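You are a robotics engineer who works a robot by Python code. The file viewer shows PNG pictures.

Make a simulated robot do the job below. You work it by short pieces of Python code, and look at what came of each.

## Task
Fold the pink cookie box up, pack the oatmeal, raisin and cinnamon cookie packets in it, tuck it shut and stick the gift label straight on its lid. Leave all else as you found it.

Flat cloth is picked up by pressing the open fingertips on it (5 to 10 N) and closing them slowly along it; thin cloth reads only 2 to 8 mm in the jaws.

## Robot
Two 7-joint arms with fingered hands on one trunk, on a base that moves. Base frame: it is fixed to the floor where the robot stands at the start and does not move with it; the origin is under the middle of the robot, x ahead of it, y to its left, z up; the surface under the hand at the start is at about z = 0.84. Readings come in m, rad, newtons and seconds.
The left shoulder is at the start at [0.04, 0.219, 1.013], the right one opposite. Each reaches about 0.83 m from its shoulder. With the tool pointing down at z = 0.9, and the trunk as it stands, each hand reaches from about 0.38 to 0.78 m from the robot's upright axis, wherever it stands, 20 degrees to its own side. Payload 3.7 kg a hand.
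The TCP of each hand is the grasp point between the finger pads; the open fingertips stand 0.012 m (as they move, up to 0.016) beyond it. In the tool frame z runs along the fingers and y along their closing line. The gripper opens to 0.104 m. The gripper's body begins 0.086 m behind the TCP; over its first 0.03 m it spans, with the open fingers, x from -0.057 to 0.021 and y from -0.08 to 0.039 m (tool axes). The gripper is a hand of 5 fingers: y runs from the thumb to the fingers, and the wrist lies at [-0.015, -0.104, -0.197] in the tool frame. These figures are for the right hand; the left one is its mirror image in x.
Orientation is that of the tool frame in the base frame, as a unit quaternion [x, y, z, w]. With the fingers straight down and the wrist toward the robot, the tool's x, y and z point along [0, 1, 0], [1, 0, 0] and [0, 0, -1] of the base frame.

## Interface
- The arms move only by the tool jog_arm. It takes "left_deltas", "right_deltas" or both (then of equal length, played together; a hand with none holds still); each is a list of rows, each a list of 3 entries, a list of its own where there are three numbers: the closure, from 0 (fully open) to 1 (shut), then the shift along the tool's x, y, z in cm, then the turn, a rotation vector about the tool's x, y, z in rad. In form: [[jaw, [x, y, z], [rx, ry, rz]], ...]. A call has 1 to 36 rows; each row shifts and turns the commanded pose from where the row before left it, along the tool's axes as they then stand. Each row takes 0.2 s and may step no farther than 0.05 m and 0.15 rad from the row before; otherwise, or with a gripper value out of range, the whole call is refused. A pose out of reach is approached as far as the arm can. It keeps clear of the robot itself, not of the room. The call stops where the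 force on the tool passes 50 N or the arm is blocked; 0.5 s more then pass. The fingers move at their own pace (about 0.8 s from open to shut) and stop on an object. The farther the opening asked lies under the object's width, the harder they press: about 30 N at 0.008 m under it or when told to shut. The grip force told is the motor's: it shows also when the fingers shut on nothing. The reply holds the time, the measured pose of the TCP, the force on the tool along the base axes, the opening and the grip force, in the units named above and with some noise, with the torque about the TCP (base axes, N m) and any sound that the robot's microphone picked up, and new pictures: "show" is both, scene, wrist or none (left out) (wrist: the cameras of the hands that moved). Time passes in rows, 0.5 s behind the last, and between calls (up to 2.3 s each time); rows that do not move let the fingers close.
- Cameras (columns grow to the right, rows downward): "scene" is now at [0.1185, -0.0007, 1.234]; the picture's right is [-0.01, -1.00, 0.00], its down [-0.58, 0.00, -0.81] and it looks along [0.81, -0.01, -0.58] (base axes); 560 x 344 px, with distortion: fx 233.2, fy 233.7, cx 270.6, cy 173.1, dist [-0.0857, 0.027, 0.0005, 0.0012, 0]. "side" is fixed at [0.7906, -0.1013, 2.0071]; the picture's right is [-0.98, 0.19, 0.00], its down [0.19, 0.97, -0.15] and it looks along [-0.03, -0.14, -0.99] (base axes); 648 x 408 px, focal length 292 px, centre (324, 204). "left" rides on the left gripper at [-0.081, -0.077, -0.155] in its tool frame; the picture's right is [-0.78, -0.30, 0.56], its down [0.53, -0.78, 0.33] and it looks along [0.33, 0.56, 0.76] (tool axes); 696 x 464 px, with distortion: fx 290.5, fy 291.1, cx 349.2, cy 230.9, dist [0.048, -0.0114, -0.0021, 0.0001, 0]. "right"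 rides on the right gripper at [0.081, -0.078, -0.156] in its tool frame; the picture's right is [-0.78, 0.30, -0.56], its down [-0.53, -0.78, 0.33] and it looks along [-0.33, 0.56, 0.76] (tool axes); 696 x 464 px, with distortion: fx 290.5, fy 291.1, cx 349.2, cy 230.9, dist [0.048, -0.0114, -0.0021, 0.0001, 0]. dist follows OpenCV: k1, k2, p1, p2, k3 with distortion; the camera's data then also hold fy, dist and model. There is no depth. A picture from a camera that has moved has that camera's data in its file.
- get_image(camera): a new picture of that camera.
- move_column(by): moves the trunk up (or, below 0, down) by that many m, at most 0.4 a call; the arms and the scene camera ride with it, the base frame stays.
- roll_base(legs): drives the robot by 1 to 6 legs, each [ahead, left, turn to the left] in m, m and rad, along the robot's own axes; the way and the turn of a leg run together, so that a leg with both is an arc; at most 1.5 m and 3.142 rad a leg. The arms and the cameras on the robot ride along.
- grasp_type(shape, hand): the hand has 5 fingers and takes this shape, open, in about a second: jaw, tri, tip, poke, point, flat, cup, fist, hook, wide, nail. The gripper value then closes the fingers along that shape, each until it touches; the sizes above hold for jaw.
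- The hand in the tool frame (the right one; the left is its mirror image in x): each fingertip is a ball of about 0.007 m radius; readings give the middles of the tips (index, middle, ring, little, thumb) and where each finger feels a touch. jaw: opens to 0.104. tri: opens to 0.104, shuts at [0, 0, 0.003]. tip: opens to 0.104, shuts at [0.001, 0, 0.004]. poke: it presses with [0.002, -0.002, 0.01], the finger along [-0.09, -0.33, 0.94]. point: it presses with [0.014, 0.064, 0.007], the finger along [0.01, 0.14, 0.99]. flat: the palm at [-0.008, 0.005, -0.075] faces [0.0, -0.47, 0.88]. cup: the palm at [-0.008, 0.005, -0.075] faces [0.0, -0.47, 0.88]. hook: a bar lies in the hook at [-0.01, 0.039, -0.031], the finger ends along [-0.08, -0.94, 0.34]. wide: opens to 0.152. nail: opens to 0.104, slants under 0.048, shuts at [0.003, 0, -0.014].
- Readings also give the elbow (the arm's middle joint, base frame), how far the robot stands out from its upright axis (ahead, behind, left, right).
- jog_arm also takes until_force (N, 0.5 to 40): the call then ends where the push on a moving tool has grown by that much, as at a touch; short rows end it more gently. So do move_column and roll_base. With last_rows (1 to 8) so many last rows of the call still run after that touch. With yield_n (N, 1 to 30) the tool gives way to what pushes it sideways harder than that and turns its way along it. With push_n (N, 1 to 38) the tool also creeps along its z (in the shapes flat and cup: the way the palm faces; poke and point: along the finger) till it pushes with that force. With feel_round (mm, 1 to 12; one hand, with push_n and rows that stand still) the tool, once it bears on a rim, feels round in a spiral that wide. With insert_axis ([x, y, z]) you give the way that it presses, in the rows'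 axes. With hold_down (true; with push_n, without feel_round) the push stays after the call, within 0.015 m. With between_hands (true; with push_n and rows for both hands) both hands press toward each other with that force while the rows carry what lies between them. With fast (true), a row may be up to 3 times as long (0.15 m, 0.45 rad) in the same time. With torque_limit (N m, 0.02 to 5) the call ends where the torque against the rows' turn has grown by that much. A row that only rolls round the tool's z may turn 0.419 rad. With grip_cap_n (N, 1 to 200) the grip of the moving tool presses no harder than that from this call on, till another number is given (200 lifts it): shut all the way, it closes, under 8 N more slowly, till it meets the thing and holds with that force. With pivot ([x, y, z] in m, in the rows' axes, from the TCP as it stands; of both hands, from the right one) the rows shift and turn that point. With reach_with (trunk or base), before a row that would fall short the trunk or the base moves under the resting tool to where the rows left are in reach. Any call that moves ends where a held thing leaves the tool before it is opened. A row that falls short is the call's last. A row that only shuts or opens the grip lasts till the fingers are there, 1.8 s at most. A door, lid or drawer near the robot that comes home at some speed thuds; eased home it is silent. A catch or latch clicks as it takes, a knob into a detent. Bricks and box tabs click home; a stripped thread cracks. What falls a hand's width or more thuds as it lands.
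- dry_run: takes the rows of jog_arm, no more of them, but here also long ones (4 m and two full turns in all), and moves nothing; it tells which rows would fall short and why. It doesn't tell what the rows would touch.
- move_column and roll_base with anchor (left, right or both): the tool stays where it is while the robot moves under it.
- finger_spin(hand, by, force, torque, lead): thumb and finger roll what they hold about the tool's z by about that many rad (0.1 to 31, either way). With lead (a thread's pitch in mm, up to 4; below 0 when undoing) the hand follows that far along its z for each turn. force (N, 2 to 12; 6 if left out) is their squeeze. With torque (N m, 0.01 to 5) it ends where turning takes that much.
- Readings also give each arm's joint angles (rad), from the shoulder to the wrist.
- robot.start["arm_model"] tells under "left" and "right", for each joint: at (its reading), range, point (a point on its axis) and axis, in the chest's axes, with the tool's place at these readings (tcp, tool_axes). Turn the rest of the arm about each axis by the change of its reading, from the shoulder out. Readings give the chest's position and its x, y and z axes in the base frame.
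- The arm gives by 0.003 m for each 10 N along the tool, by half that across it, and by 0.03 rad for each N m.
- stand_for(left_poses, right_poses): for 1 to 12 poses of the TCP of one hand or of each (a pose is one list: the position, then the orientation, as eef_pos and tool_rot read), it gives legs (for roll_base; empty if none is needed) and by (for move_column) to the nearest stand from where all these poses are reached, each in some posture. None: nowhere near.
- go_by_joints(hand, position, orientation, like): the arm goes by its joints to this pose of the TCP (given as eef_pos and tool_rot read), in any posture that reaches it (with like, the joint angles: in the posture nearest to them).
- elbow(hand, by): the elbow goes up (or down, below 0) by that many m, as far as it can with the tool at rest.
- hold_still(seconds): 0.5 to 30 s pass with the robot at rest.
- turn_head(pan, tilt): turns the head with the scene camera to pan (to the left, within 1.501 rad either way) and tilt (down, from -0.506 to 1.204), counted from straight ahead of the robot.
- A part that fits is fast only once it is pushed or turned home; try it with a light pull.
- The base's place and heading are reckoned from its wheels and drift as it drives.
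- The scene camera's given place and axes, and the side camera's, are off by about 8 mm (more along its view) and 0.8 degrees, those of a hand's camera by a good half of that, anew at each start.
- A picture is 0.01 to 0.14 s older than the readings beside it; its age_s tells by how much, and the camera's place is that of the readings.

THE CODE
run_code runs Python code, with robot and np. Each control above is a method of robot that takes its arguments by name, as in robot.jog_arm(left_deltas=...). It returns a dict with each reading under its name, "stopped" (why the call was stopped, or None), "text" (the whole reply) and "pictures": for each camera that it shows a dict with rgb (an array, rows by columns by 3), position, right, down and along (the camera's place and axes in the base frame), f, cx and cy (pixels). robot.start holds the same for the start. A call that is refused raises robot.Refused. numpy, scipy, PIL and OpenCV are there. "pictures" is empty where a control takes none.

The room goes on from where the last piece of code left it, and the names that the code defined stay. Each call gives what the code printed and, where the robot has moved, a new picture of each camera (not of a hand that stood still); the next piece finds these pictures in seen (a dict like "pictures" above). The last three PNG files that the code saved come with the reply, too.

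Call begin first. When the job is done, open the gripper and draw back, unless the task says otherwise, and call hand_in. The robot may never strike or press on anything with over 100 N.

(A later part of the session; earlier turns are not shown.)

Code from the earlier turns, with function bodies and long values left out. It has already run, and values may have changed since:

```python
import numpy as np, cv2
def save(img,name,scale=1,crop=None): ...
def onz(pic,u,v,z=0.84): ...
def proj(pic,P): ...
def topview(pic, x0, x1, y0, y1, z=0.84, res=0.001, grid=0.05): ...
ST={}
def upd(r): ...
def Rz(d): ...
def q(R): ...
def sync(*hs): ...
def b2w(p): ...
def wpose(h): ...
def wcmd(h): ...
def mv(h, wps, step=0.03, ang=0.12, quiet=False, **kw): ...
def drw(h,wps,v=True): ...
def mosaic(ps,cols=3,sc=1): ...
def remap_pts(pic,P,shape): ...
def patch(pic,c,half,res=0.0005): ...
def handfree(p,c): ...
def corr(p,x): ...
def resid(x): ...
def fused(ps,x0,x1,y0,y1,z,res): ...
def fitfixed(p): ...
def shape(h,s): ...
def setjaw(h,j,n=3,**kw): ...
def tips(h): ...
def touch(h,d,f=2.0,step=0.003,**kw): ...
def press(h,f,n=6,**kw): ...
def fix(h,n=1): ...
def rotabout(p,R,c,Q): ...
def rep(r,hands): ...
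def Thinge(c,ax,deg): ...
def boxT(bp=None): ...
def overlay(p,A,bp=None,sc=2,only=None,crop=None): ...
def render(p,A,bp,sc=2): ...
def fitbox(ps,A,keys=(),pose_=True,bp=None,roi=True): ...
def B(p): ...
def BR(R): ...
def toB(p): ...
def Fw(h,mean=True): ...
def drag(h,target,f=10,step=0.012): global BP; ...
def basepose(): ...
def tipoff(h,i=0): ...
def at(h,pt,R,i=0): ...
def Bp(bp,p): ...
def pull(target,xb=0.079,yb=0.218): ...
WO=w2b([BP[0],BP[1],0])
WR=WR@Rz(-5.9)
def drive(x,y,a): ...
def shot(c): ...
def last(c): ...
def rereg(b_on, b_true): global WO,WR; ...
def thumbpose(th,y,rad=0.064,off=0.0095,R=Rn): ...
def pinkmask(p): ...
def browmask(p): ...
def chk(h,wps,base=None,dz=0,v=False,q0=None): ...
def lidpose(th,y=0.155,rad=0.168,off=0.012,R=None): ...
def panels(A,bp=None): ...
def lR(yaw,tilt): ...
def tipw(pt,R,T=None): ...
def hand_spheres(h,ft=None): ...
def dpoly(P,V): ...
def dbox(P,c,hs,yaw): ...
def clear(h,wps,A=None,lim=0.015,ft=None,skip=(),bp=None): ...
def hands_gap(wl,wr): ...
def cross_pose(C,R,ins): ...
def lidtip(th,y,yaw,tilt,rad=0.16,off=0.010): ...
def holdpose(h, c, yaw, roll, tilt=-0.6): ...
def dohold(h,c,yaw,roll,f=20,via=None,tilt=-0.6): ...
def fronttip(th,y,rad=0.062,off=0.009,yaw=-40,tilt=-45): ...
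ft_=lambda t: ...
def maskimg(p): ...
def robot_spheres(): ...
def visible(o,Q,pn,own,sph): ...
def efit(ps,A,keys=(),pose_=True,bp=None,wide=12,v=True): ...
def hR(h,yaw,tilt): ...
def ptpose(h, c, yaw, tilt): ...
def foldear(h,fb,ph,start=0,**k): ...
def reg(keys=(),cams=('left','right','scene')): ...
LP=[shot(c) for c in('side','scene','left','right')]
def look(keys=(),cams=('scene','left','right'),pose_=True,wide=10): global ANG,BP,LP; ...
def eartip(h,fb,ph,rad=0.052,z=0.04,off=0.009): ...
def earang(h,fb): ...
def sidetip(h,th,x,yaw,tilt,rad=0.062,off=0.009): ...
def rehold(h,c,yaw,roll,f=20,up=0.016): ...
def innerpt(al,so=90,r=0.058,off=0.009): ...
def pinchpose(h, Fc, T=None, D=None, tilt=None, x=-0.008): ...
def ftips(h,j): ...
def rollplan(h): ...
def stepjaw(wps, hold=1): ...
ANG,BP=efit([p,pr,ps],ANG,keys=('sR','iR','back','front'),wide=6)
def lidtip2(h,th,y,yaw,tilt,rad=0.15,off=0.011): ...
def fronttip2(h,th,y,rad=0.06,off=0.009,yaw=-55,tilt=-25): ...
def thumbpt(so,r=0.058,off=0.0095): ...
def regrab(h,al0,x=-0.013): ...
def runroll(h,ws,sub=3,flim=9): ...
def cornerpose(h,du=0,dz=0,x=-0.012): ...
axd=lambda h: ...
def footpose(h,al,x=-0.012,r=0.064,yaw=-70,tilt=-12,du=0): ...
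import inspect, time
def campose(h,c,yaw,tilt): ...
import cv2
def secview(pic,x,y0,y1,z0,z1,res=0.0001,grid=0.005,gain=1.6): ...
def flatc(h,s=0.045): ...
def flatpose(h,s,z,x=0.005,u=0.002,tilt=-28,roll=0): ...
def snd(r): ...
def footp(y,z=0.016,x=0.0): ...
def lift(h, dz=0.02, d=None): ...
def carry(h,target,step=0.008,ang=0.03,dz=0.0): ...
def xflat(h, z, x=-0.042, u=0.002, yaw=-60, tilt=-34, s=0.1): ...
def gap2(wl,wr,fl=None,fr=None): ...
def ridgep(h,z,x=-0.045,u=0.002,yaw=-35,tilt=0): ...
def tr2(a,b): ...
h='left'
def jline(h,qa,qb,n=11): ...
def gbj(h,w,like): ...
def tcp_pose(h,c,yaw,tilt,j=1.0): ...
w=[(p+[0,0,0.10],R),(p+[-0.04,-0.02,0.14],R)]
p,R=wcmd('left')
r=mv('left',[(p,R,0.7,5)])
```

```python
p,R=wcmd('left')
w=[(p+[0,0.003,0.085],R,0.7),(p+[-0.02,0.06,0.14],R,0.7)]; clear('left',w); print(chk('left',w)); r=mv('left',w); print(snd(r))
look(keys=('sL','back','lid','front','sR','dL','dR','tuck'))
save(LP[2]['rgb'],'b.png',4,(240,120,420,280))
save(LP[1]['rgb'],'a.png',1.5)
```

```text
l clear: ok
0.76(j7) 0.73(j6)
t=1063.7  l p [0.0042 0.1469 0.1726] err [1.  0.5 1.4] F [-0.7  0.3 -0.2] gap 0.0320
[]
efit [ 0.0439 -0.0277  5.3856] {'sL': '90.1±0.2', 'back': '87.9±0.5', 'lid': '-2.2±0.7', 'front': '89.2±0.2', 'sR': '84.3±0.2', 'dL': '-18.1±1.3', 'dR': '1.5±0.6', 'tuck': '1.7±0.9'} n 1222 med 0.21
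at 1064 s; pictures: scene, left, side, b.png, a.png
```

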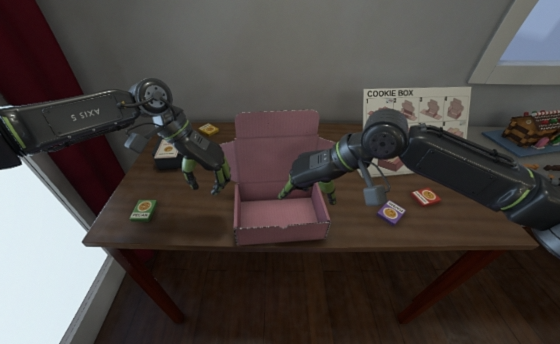

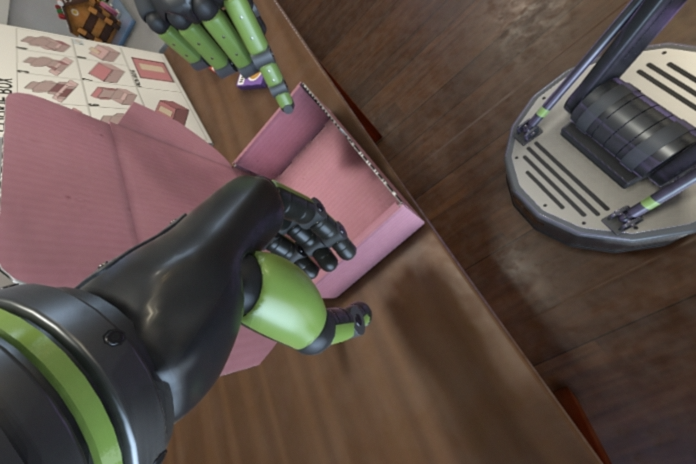

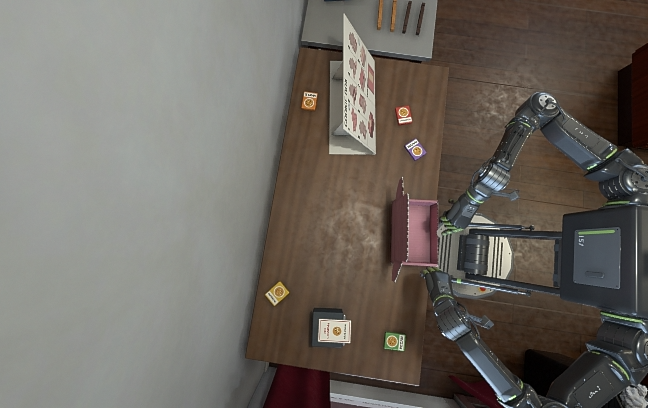

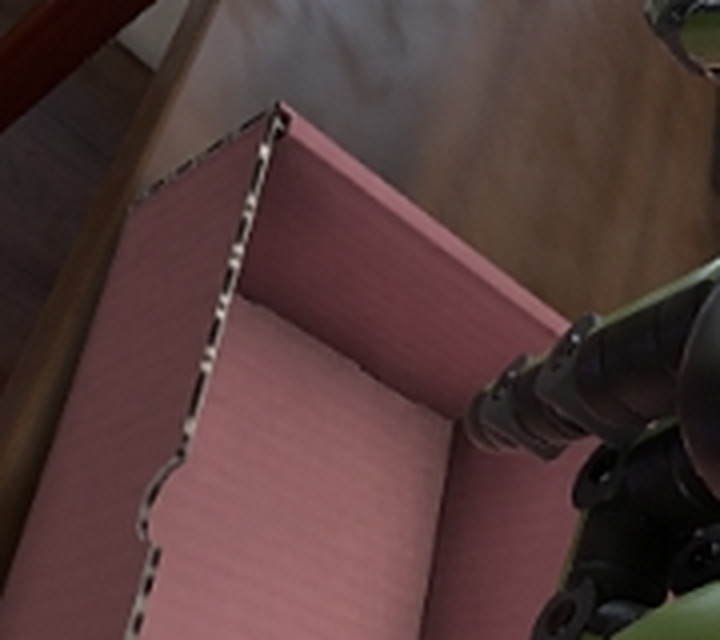

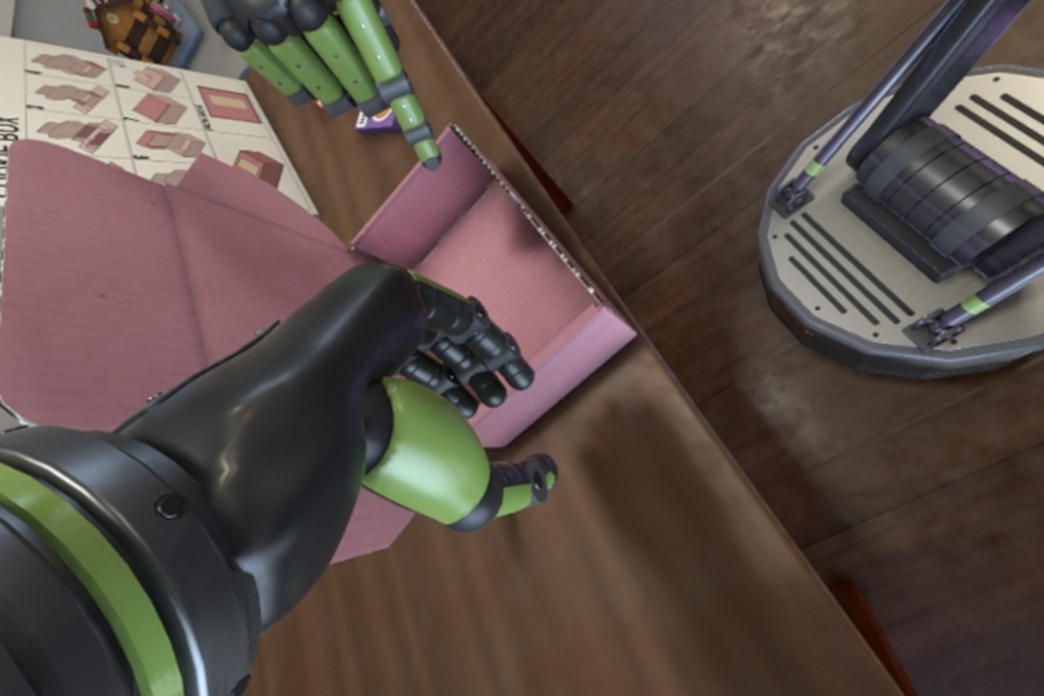

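```python
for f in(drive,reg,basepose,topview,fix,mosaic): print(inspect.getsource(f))
s=shot('side'); sc=shot('scene')
def tv(pic,c,z,half=0.07,res=0.0004):
    return topview(pic,c[0]-half,c[0]+half,c[1]-half,c[1]+half,z,res)
ims=[np.array(tv(p,c,0.018)) for p in(s,sc) for c in((0.52,0.27),(0.06,-0.375),(0.16,-0.52))]
print(ims[0].shape)
save(np.vstack([np.hstack(ims[:3]),np.hstack(ims[3:])]),'a.png',1)
print(basepose(), ST['stands out'])
```

```text
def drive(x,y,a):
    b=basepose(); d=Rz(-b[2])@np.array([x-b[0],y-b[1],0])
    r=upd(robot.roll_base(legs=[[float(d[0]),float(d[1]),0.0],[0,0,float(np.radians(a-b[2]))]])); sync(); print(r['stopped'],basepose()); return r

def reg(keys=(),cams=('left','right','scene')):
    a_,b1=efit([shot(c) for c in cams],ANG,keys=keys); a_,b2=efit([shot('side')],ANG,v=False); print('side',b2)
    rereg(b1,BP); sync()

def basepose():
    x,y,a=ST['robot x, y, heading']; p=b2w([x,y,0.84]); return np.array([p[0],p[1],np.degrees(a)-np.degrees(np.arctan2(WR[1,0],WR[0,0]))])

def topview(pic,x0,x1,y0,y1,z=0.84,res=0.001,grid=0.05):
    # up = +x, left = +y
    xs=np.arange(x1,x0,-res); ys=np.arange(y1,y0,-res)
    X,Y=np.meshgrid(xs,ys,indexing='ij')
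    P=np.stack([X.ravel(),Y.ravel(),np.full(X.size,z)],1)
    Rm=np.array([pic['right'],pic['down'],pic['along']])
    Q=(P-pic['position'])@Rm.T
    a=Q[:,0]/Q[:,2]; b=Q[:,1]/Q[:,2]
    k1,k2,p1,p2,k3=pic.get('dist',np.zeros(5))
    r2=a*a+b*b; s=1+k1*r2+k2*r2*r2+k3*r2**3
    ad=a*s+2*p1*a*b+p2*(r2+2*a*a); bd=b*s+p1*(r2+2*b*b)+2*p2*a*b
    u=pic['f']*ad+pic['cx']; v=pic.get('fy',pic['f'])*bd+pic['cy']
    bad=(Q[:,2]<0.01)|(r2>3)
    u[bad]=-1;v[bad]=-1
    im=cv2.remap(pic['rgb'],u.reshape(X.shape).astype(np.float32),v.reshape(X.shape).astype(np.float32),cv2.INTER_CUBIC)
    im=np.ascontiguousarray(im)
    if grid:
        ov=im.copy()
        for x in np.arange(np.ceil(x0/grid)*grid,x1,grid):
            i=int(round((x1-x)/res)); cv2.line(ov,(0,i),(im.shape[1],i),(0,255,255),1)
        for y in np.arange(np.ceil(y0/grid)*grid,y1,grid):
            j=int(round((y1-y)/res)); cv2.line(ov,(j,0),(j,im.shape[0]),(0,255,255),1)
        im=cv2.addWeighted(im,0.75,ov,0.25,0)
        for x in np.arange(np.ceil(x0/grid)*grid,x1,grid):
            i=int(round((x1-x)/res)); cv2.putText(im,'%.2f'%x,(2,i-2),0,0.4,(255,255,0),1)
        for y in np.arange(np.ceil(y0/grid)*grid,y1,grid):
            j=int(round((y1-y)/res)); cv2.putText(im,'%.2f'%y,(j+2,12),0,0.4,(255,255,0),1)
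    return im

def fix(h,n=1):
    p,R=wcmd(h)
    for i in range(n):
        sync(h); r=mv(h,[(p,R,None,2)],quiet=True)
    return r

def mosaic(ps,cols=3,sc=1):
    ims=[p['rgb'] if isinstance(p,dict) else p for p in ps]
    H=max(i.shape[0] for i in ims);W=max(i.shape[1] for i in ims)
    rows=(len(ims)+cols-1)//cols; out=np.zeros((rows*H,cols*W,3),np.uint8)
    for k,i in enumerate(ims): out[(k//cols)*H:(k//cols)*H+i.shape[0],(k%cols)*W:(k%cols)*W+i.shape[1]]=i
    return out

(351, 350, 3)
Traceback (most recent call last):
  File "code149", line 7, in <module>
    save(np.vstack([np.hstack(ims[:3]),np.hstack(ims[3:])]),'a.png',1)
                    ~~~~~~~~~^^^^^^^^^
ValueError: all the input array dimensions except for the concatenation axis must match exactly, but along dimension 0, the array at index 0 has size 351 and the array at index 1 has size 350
at 1067 s; pictures: none, as the robot has not moved
```

```python
save(mosaic(ims,3),'a.png',1)
print(basepose(), [ (k,ST[k]) for k in ST if 'stand' in k])
```

```text
[-0.4962 -0.0091 -0.3131] [('stands out', [0.569, 0.322, 0.488, 0.491])]
at 1067 s; pictures: a.png
```

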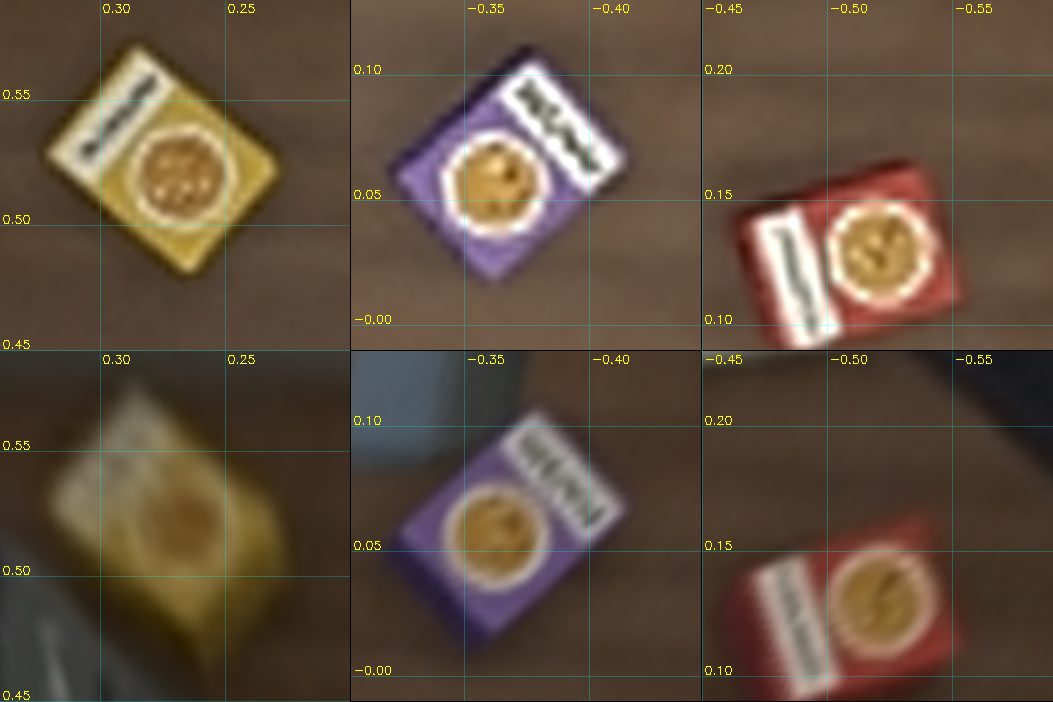

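```python
sync('left'); sync('right')
w=(np.array([-0.05,0.27,0.17]),hR('left',-118,-15),0.7)
print(chk('left',[w],v=True)); clear('left',[w]); ok=drw('left',[w])
if ok:
    mv('left',[w]); pl=shot('left'); im=pl['rgb'].copy(); b=basepose()
    for dx,col in((0.1,(255,0,0)),(0.2,(0,255,0)),(0.3,(0,200,255))):
        for z in np.arange(-0.8,0.31,0.1):
            P=np.array([b[0]+dx,b[1],z])
            if (P-pl['position'])@pl['along']<0.05: continue
            uv=np.array(proj(pl,P)).ravel()
            if abs(uv).max()<2000: cv2.circle(im,(int(uv[0]),int(uv[1])),5 if abs(z)<0.01 else 2,col,-1)
    save(im,'a.png',1.6)
```

```text
[ 1.57  0.95 -1.64  1.21 -0.66  1.71  1.38] elbow [-0.25  0.45  0.35] wrist [0.03 0.4  0.33]
0.30(j6)
l clear: ok
left every row is in reach
t=1071.1  l p [-0.0497  0.2709  0.1688] err [ 0.3  0.9 -1.2] F [ 0.7  0.  -0.4] gap 0.0320
at 1071 s; pictures: scene, left, side, a.png
```

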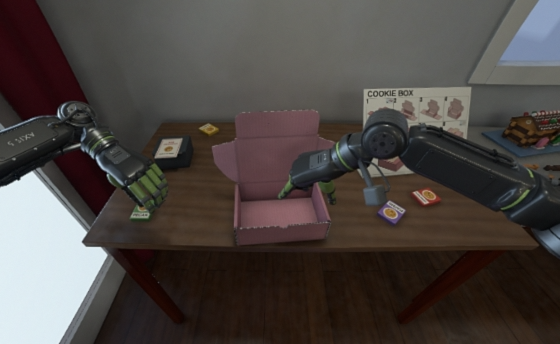

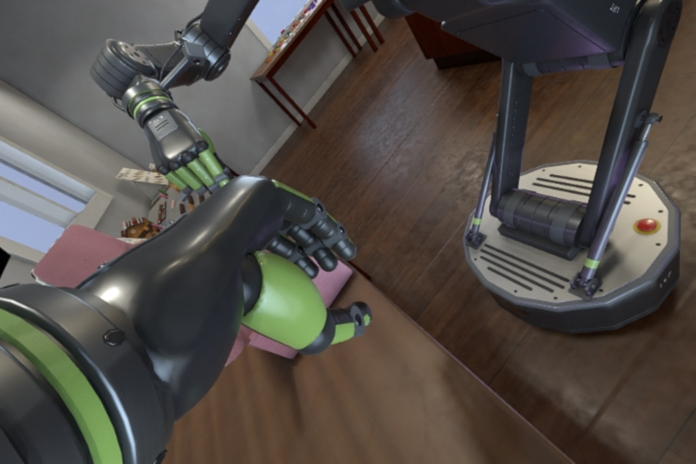

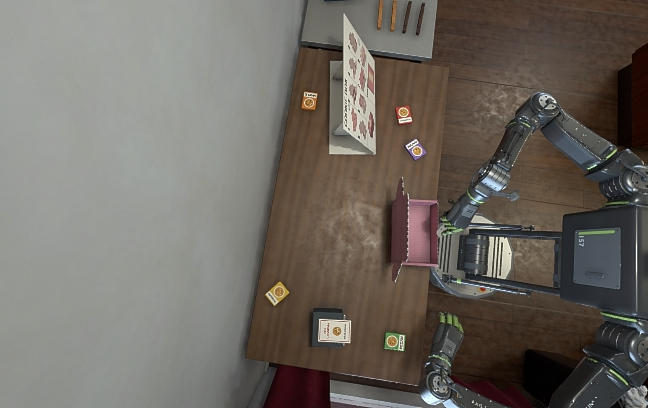

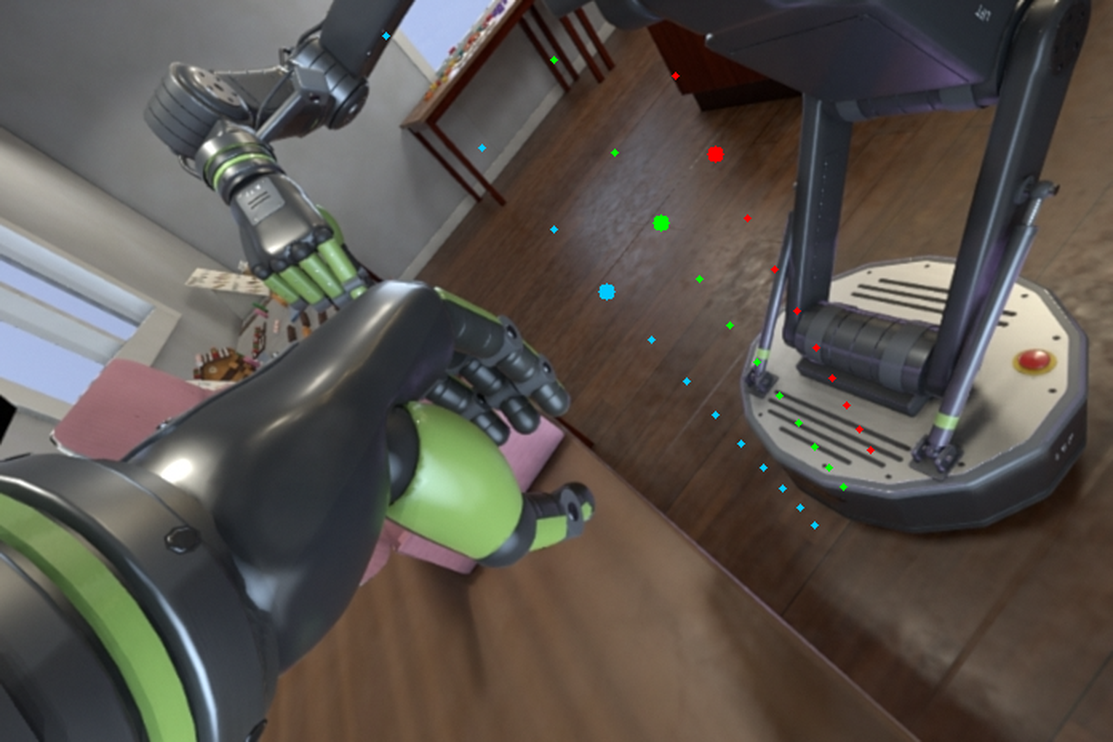

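```python
sc=shot('scene'); print('leg',onz(sc,179,322,-0.84),onz(sc,403,322,-0.84))
wr=[(np.array([-0.08,-0.2,0.19]),hR('right',-50,-5),0.5),(np.array([-0.17,-0.36,0.17]),hR('right',-5,-5),0.5)]
print(chk('right',wr,v=True)); clear('right',wr,lim=0.03); 
if drw('right',wr): mv('right',wr)
shape('right','jaw')
wl=(np.array([-0.03,0.28,0.2]),hR('left',-25,-5),0.15)
print(chk('left',[wl],v=True))
if drw('left',[wl]): mv('left',[wl])
OAT=np.array([0.526,0.275,0.01])
for base in((-0.25,0.17,-25),(-0.27,0.15,-25),(-0.27,0.15,-35)):
    ws=[(OAT+[-0.1,0,0.18],hR('left',-41,0)),(OAT+[0,0,0.08],hR('left',-41,2)),(OAT,hR('left',-41,2))]
    print(base,chk('left',ws,base=base,v=True))
```

```text
leg [-0.0155  0.4817 -0.84  ] [-0.0108 -0.7278 -0.84  ]
[ 1.27  1.21 -1.13  2.17  1.53 -1.02  0.06] elbow [-0.33 -0.52  0.32] wrist [-0.15 -0.3   0.38]
[ 1.09  1.92 -1.17  2.48  1.18 -0.8   0.71] elbow [-0.54 -0.53  0.4 ] wrist [-0.28 -0.39  0.36]
0.34(j4) X0.004/0.03(j4)
r clear: ok
right every row is in reach
t=1077.2  r p [-0.1698 -0.3609  0.1697] err [ 0.2 -0.9 -0.3] F [0.2 0.5 0. ] gap 0.0511
[ 2.45  1.24 -2.54  1.85 -1.17  0.67  2.97] elbow [-0.37  0.5   0.43] wrist [-0.1   0.39  0.38]
X0.027/0.03(j3)
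left left hand would fall short: row 1 (row 1: joint 7 at its end (1 is at the shoulder); short by 0.005 m and 0.227 rad; another posture of the arm reaches the last pose; with reach_with the robot looks for a place from which the rows are in reach)
[ 2.25  0.96 -2.54  1.41 -1.    0.65  2.97] elbow [0.13 0.51 0.46] wrist [0.37 0.36 0.39]
[ 1.49  0.76 -1.68  0.68 -1.21  0.86  2.67] elbow [0.18 0.43 0.33] wrist [0.46 0.35 0.29]
[ 1.29  0.65 -1.5   0.48 -1.23  0.8   2.5 ] elbow [0.18 0.4  0.28] wrist [0.46 0.35 0.21]
(-0.25, 0.17, -25) X0.006/0.03(j3) 0.33(j7) 0.44(j4)
[ 2.18  1.01 -2.42  1.35 -1.09  0.71  2.97] elbow [0.11 0.5  0.44] wrist [0.36 0.35 0.39]
[ 1.45  0.62 -1.53  0.32 -1.18  0.97  2.43] elbow [0.17 0.37 0.32] wrist [0.46 0.35 0.29]
[ 1.27  0.62 -1.4   0.36 -1.24  0.84  2.39] elbow [0.16 0.38 0.28] wrist [0.45 0.35 0.21]
(-0.27, 0.15, -25) 0.03(j7) 0.29(j4) X0.015/0.33(j4)
[ 2.43  1.32 -2.54  1.44 -1.25  0.84  2.97] elbow [0.12 0.52 0.41] wrist [0.37 0.36 0.39]
[ 1.46  1.05 -1.63  0.77 -1.21  0.87  2.63] elbow [0.18 0.43 0.33] wrist [0.46 0.35 0.29]
[ 1.24  0.95 -1.5   0.61 -1.13  0.77  2.47] elbow [0.18 0.4  0.29] wrist [0.46 0.35 0.21]
(-0.27, 0.15, -35) X0.007/0.03(j3) 0.37(j7) 0.53(j7)
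at 1078 s; pictures: scene, right, side
```

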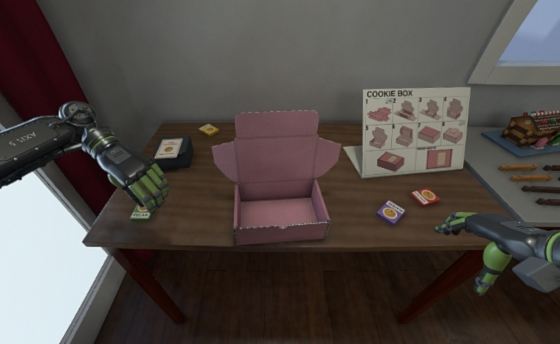

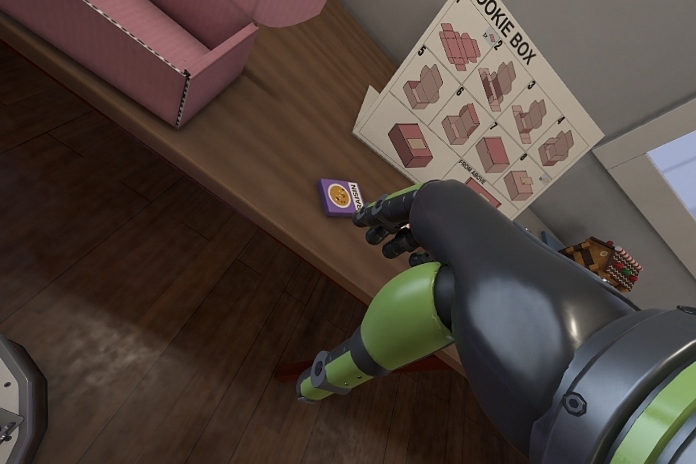

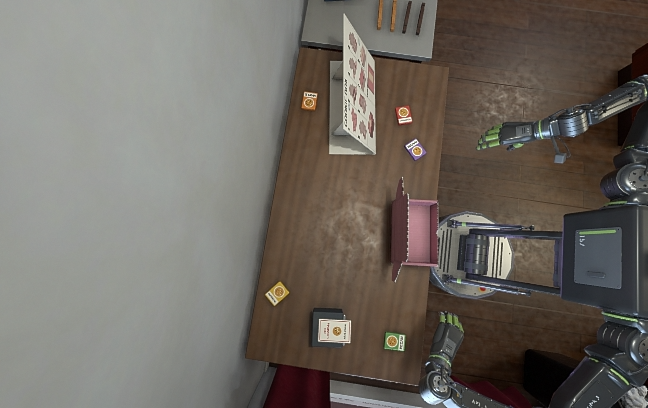

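```python
print(ST['right_joint angles'],ST['left_joint angles'])
wl=(np.array([0.0,0.22,0.2]),hR('left',-45,-25),0.15)
print(chk('left',[wl],v=True)); clear('left',[wl],lim=0.05)
if drw('left',[wl]): mv('left',[wl])
for base in((-0.25,0.15,-30),(-0.24,0.14,-25)):
    ws=[(OAT+[-0.1,0,0.17],hR('left',-50,-20)),(OAT+[0,0,0.08],hR('left',-41,-5)),(OAT,hR('left',-41,0))]
    print(base,chk('left',ws,base=base,v=True))
    b0=basepose(); Q=Rz(base[2]-b0[2])
    for hh in('left','right'):
        p,R=wpose(hh); p1=p+[base[0]-b0[0],base[1]-b0[1],0]; p2=np.array([base[0],base[1],0])+Q@(p-[b0[0],b0[1],0])
        print(hh,p1,p2); clear(hh,[(p1,R),(p2,Q@R)],lim=0.06)
```

```text
[1.271, 1.911, -1.314, 2.505, 1.166, -0.855, 0.691] [1.583, 0.951, -1.663, 1.206, -0.644, 1.702, 1.375]
[ 1.6   1.34 -1.67  1.96 -1.26  0.45  2.77] elbow [-0.36  0.51  0.35] wrist [-0.12  0.36  0.33]
0.23(j7)
l clear: ok
left every row is in reach
t=1081.3  l p [-0.0017  0.2208  0.1996] err [-1.7  0.8 -0.4] F [-0.4 -0.7 -0.6] gap 0.0870
[ 1.38  1.5  -1.45  1.63 -1.22  0.55  2.7 ] elbow [0.09 0.57 0.35] wrist [0.33 0.41 0.33]
[ 1.38  1.06 -1.55  0.96 -1.27  0.72  2.7 ] elbow [0.17 0.47 0.32] wrist [0.44 0.37 0.28]
[ 1.25  0.91 -1.55  0.72 -1.17  0.7   2.55] elbow [0.19 0.43 0.29] wrist [0.46 0.35 0.21]
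(-0.25, 0.15, -30) 0.30(j7) 0.30(j7) 0.45(j7)
left [0.2445 0.38   0.1996] [0.2935 0.1049 0.1996]
l clear: ok
right [ 0.0763 -0.2018  0.1698] [-0.1408 -0.3172  0.1698]
r clear: lid 53mm index@0, tuck 59mm index@0, dR 3mm index@0
[ 1.48  1.4  -1.56  1.6  -1.22  0.55  2.69] elbow [0.09 0.57 0.35] wrist [0.33 0.41 0.33]
[ 1.43  0.95 -1.61  0.92 -1.23  0.71  2.67] elbow [0.17 0.46 0.33] wrist [0.44 0.37 0.28]
[ 1.27  0.79 -1.55  0.66 -1.17  0.72  2.52] elbow [0.18 0.42 0.29] wrist [0.46 0.35 0.21]
(-0.24, 0.14, -25) 0.31(j7) 0.34(j7) 0.49(j7)
left [0.2545 0.37   0.1996] [0.3053 0.1424 0.1996]
l clear: ok
right [ 0.0863 -0.2118  0.1698] [-0.0905 -0.3159  0.1698]
r clear: dR -4mm index@0
at 1081 s; pictures: scene, right, left, side
```

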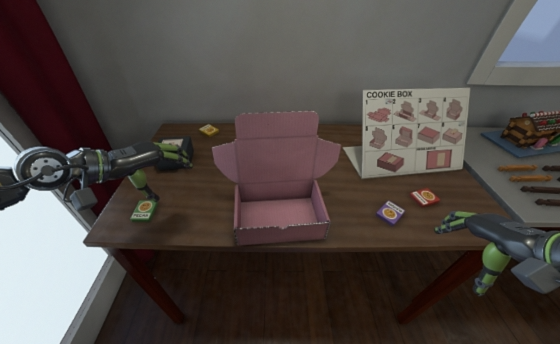

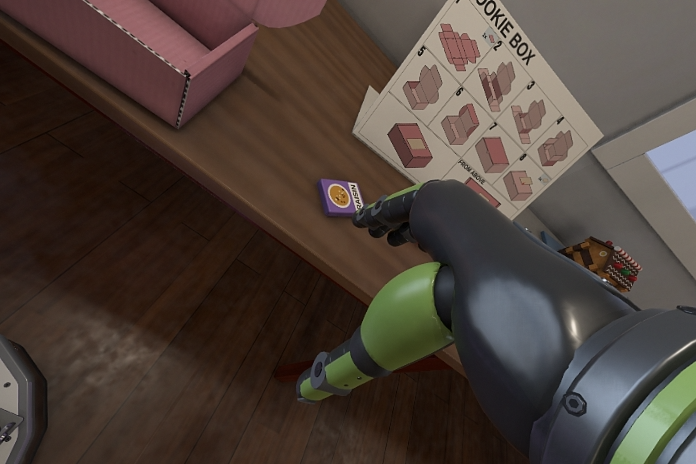

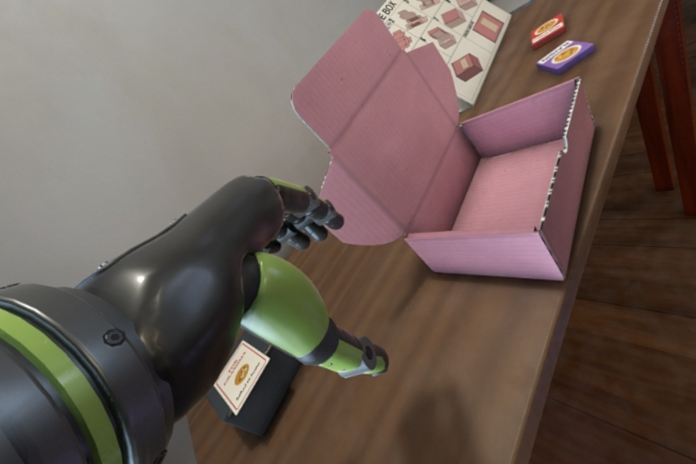

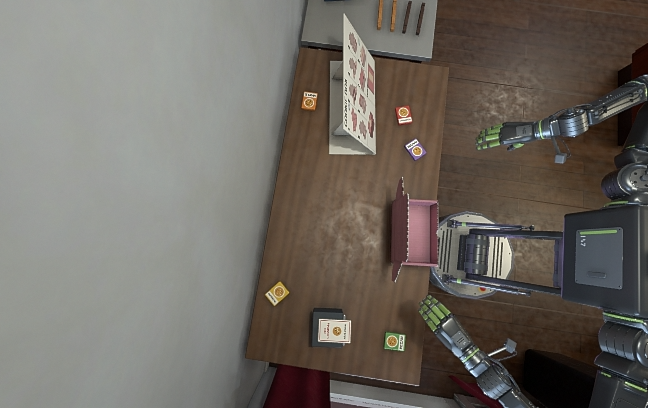

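```python
def arcleg(x,y,a):
    b=basepose(); d=(Rz(-b[2])@np.array([x-b[0],y-b[1],0]))[:2]; th=np.radians(a-b[2])
    V=np.eye(2) if abs(th)<1e-4 else np.array([[np.sin(th),-(1-np.cos(th))],[1-np.cos(th),np.sin(th)]])/th
    return np.linalg.solve(V,d),th
def arcsim(x,y,a,lim=0.05):
    b=basepose(); v,th=arcleg(x,y,a)
    for hh in('left','right'):
        p,R=wpose(hh); el=b2w(ST[hh+'_elbow']); ws=[]; es=[]
        for t in np.linspace(0,1,7):
            a_=th*t; V=t*np.eye(2) if abs(th)<1e-4 else np.array([[np.sin(a_),-(1-np.cos(a_))],[1-np.cos(a_),np.sin(a_)]])/th
            o=np.array([b[0],b[1],0])+Rz(b[2])@np.append(V@v,0); Q=Rz(np.degrees(a_))
            ws.append((o+Q@(p-[b[0],b[1],0]),Q@R)); es.append(o+Q@(el-[b[0],b[1],0]))
        print(hh,'end',ws[-1][0].round(3),'elbow range',np.min(es,0).round(2),np.max(es,0).round(2),end=' '); clear(hh,ws,lim=lim)
def arcdrive(x,y,a):
    v,th=arcleg(x,y,a); r=upd(robot.roll_base(legs=[[float(v[0]),float(v[1]),float(th)]])); sync(); print(r['stopped'],basepose(),snd(r)); return r
wl=(np.array([-0.02,0.31,0.19]),hR('left',-35,-28),0.15)
print(chk('left',[wl],v=True))
if drw('left',[wl]): mv('left',[wl])
arcsim(-0.24,0.14,-25,lim=0.08)
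```

```text
[ 1.22  1.58 -1.36  1.98 -1.08  0.36  2.54] elbow [-0.44  0.52  0.35] wrist [-0.16  0.43  0.32]
0.47(j7)
left every row is in reach
t=1085.2  l p [-0.024   0.3101  0.189 ] err [-4.   0.1 -1. ] F [ 0.4 -0.1 -0.5] gap 0.0870
left end [0.322 0.233 0.189] elbow range [-0.44  0.52  0.35] [0.03 0.6  0.35] l clear: disp 76mm thumb@5
right end [-0.091 -0.315  0.17 ] elbow range [-0.54 -0.54  0.39] [-0.5  -0.32  0.39] r clear: ok
at 1085 s; pictures: scene, left, side
```

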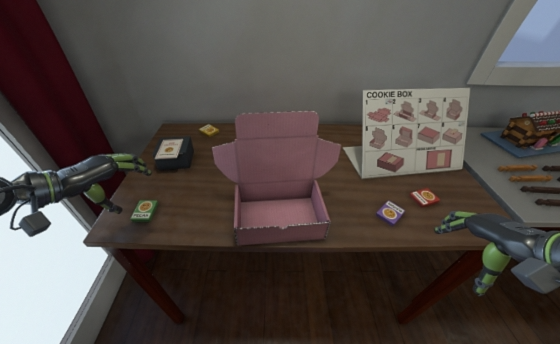

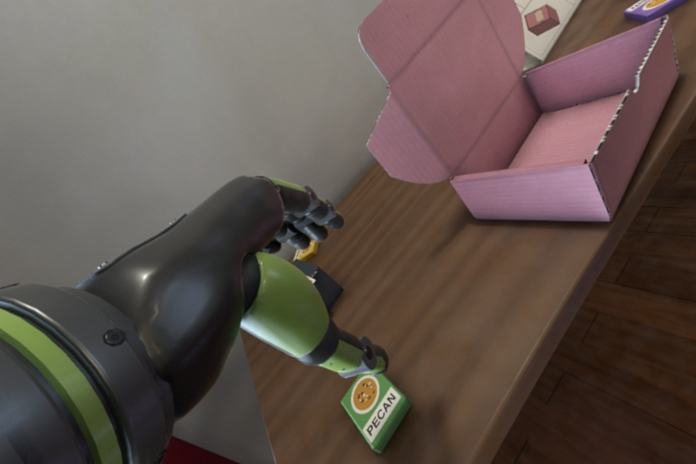

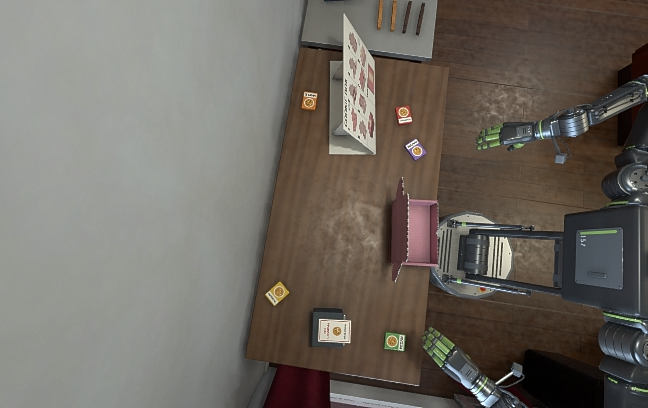

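```python
look(keys=('sL','back','lid','front','sR','dL','dR','tuck'))
WO0,WR0=WO.copy(),WR.copy()
r=arcdrive(-0.24,0.14,-25)
print(ST['left_joint angles'])
```

```text
efit [ 0.043  -0.0289  5.004 ] {'sL': '89.0±0.2', 'back': '86.1±0.3', 'lid': '0.5±0.5', 'front': '88.8±0.1', 'sR': '86.2±0.2', 'dL': '-15.1±0.8', 'dR': '1.2±0.5', 'tuck': '1.6±1.2'} n 1347 med 0.24
None [ -0.2342   0.1321 -25.0076] []
[1.672, 1.587, -1.805, 1.988, -1.108, 0.374, 2.566]
at 1093 s; pictures: scene, right, left, side
```

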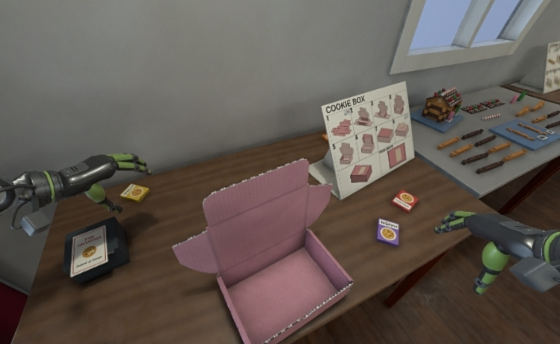

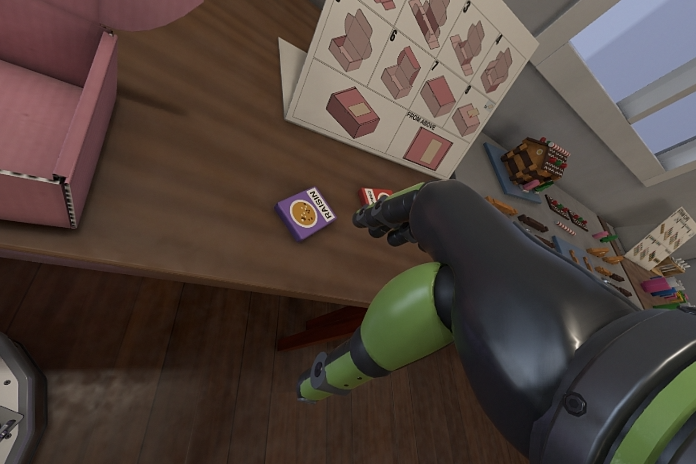

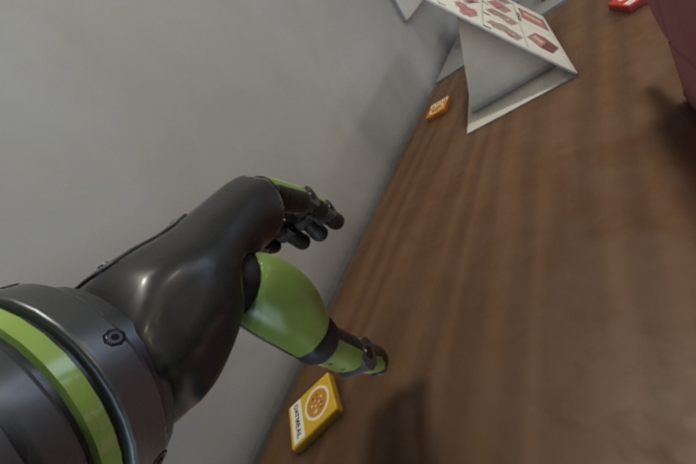

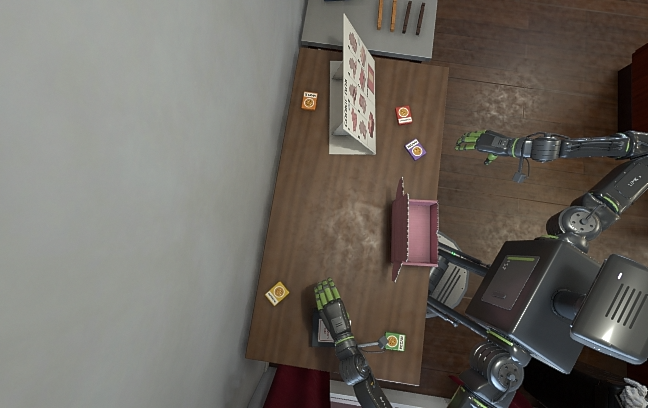

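```python
reg(keys=(),cams=('right','scene')); print(basepose())
w=[(OAT+[-0.07,0.0,0.13],hR('left',-48,-12),0.15),(OAT+[-0.03,-0.01,0.085],hR('left',-41,-3),0.15)]
print(chk('left',w,v=True)); clear('left',w,lim=0.05)
pa=shot('left')
if drw('left',w): mv('left',w+[w[-1]+(3,)])
pb=shot('left'); sc=shot('scene')
save(mosaic([topview(p,0.45,0.65,0.17,0.37,0.017,0.0004,grid=0.02) for p in(pa,pb,sc)],3),'a.png',1)
```

```text
efit [ 0.0512 -0.0253  5.8937] {} n 740 med 0.35
side [ 0.0452 -0.0276  5.4166]
[ -0.2399   0.133  -25.8973]
[ 1.47  1.28 -1.59  1.42 -1.27  0.64  2.72] elbow [0.12 0.54 0.34] wrist [0.37 0.39 0.31]
[ 1.42  1.06 -1.57  1.14 -1.41  0.74  2.88] elbow [0.16 0.48 0.33] wrist [0.42 0.35 0.29]
0.28(j7) 0.13(j7)
l clear: disp 47mm thumb@0
left every row is in reach
t=1099.7  l p [0.4972 0.262  0.0965] err [ 1.2 -3.   1.5] F [-0.1  0.6 -0.7] Fm [ 0.2  0.3 -0.2] gap 0.0870
at 1100 s; pictures: scene, left, side, a.png
```

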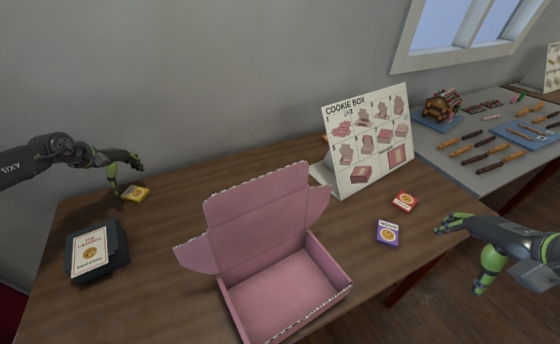

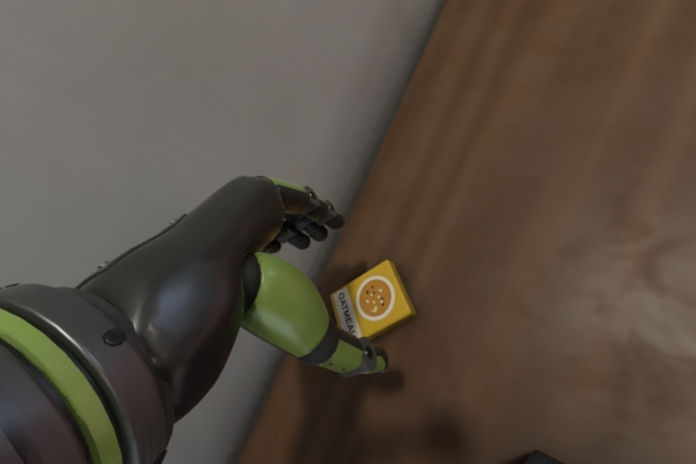

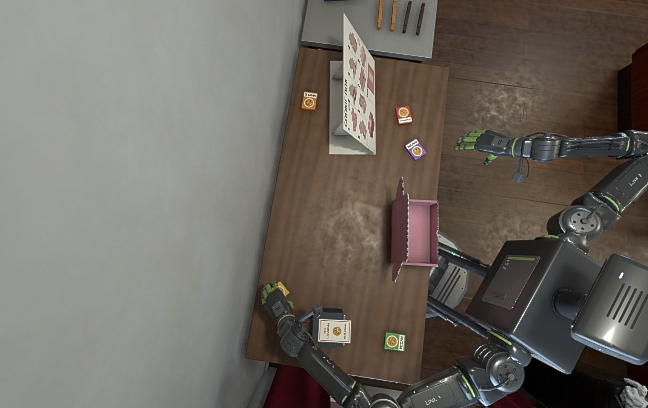

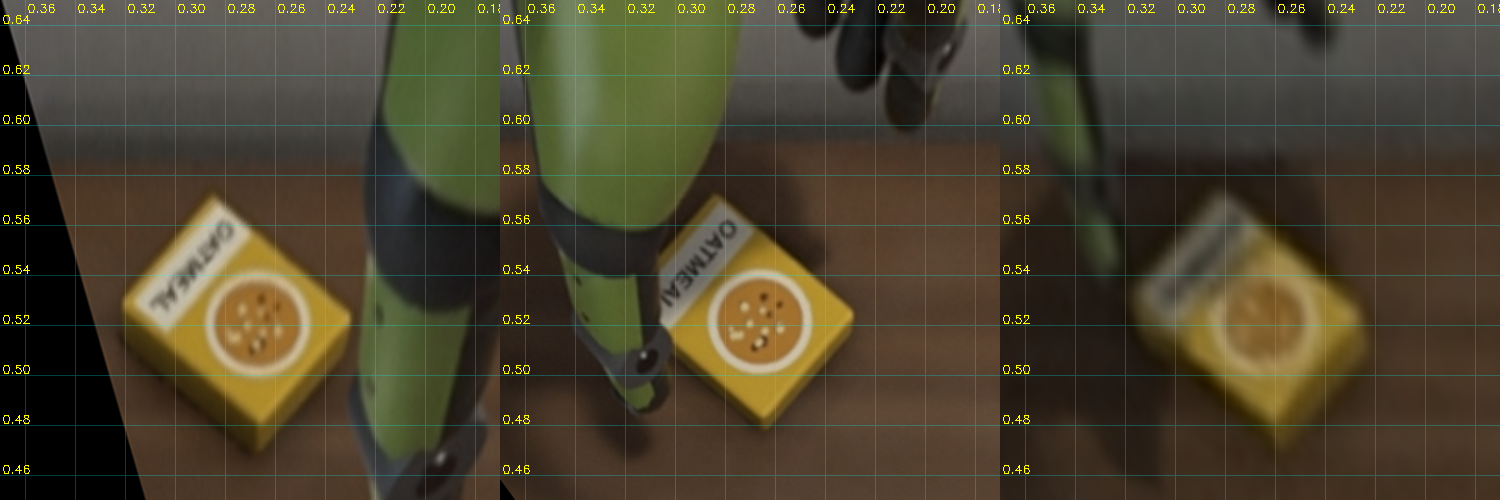

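```python
def grasp_pose(h,c,yawdeg,z,tilt=0,off=0.007):
    R=lR(yawdeg,tilt); sg=1 if h=='left' else -1
    return (np.array([c[0],c[1],z])-R@np.array([sg*off,0,0]),R)
OAT=np.array([0.526,0.2745,0]); h='left'
g1=grasp_pose(h,OAT,-40.5,0.05)+(0.25,); g2=grasp_pose(h,OAT,-40.5,0.022)+(0.25,)
print(chk(h,[g1,g2])); clear(h,[g1,g2],lim=0.04)
Ps,rs,nm=hand_spheres(h,ftips(h,0.25)); print('xmax',((g2[0]+Ps@g2[1].T)[:,0]+rs).max())
if drw(h,[g1,g2]):
    mv(h,[g1,g1+(3,)]); fix(h); print(ST['left_fingertips'],ST['left_joint angles'])
    mv(h,[g2],step=0.01); r=touch(h,(0,0,-0.016),f=2.5,step=0.002); print(tips(h))
```

```text
0.34(j7) 0.39(j7)
l clear: oat 10mm thumb@1, table 11mm middle@1
xmax 0.5949662759097302
left every row is in reach
t=1104.5  l p [0.5227 0.2676 0.0511] err [ 1.3 -1.6  1.1] F [-0.8  0.6  0.4] Fm [ 0.2  0.1 -0. ] gap 0.0794
[[-0.0056, 0.0452, 0.0049], [0.0113, 0.0465, 0.0041], [0.0273, 0.0467, 0.0004], [0.0426, 0.0481, -0.0137], [0.0004, -0.0475, 0.0026]] [1.47, 0.913, -1.817, 0.873, -1.112, 0.682, 2.662]
t=1106.4  l p [0.5214 0.27   0.0213] err [-0.   0.9 -0.7] F [ 0.   0.3 -0.2] gap 0.0794
t=1108.7 STOP: stopped in row 8 (left hand): the force on the tool changed by as much as was asked; the commanded pose now li  l p [0.5207 0.2708 0.013 ] F [-0.6  1.1  0.9] gap 0.0793 touch: [-, [0.0084, 0.0459, 0.0124], -, -, -]
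[[0.5517 0.2373 0.008 ]
 [0.5636 0.2494 0.0089]
 [0.574  0.2615 0.0126]
 [0.585  0.2722 0.0267]
 [0.4847 0.3017 0.0105]]
at 1109 s; pictures: scene, left, side
```

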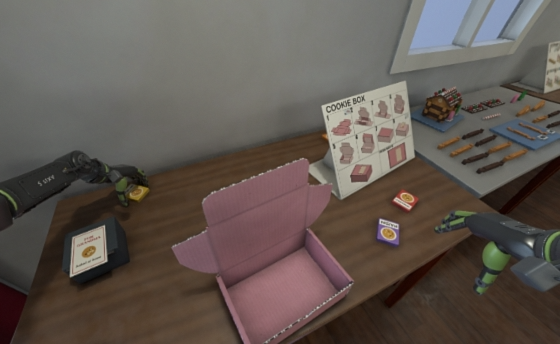

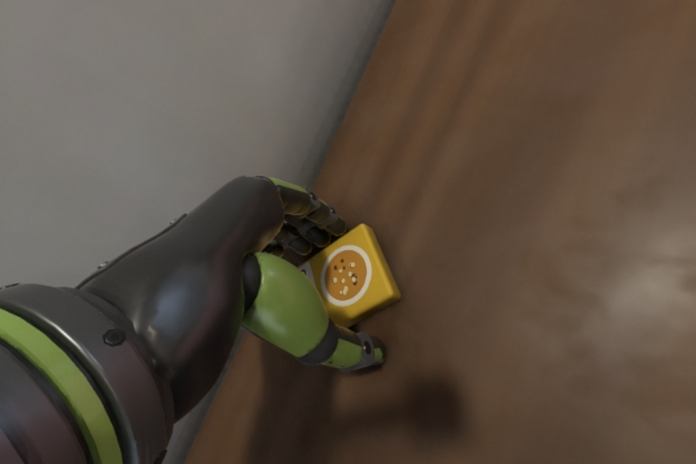

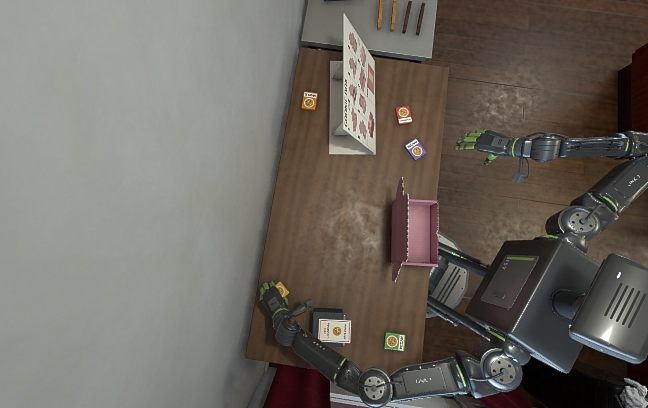

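```python
p,R=wcmd(h)
r=mv(h,[(p+[0,0,0.0007],R,0.25,1),(p+[0,0,0.0007],R,1.0,5)],grip_cap_n=9)
r=mv(h,[(p+[0,0,0.02],R),(p+[-0.01,0,0.06],R),(p+[-0.01,0,0.06],R,None,3)],step=0.008); print(snd(r))
```

```text
t=1113.1  l p [0.52   0.2699 0.0121] err [-0.8 -0.9 -1.6] F [ 0.6 -0.8  0.2] Fm [ 0.2 -0.2  0.6] gap 0.0537 grip 9.0 touch: [[-0.0059, 0.0307, 0.0047], [0.01, 0.0312, 0.0026], [0.0269, 0.0292, -0.0005], -, [-0.001, -0.0283, 0.003]]
t=1115.8  l p [0.5093 0.2704 0.0719] err [-1.4 -0.4 -1.1] F [-0.2  0.   0.5] Fm [-0.2 -0.3 -0.5] gap 0.0536 grip 9.0 touch: [[-0.0069, 0.0298, 0.0039], [0.0113, 0.0303, 0.0028], [0.0271, 0.0295, -0.0004], -, [-0.0005, -0.0279, 0.0034]]
[]
at 1116 s; pictures: scene, left, side
```

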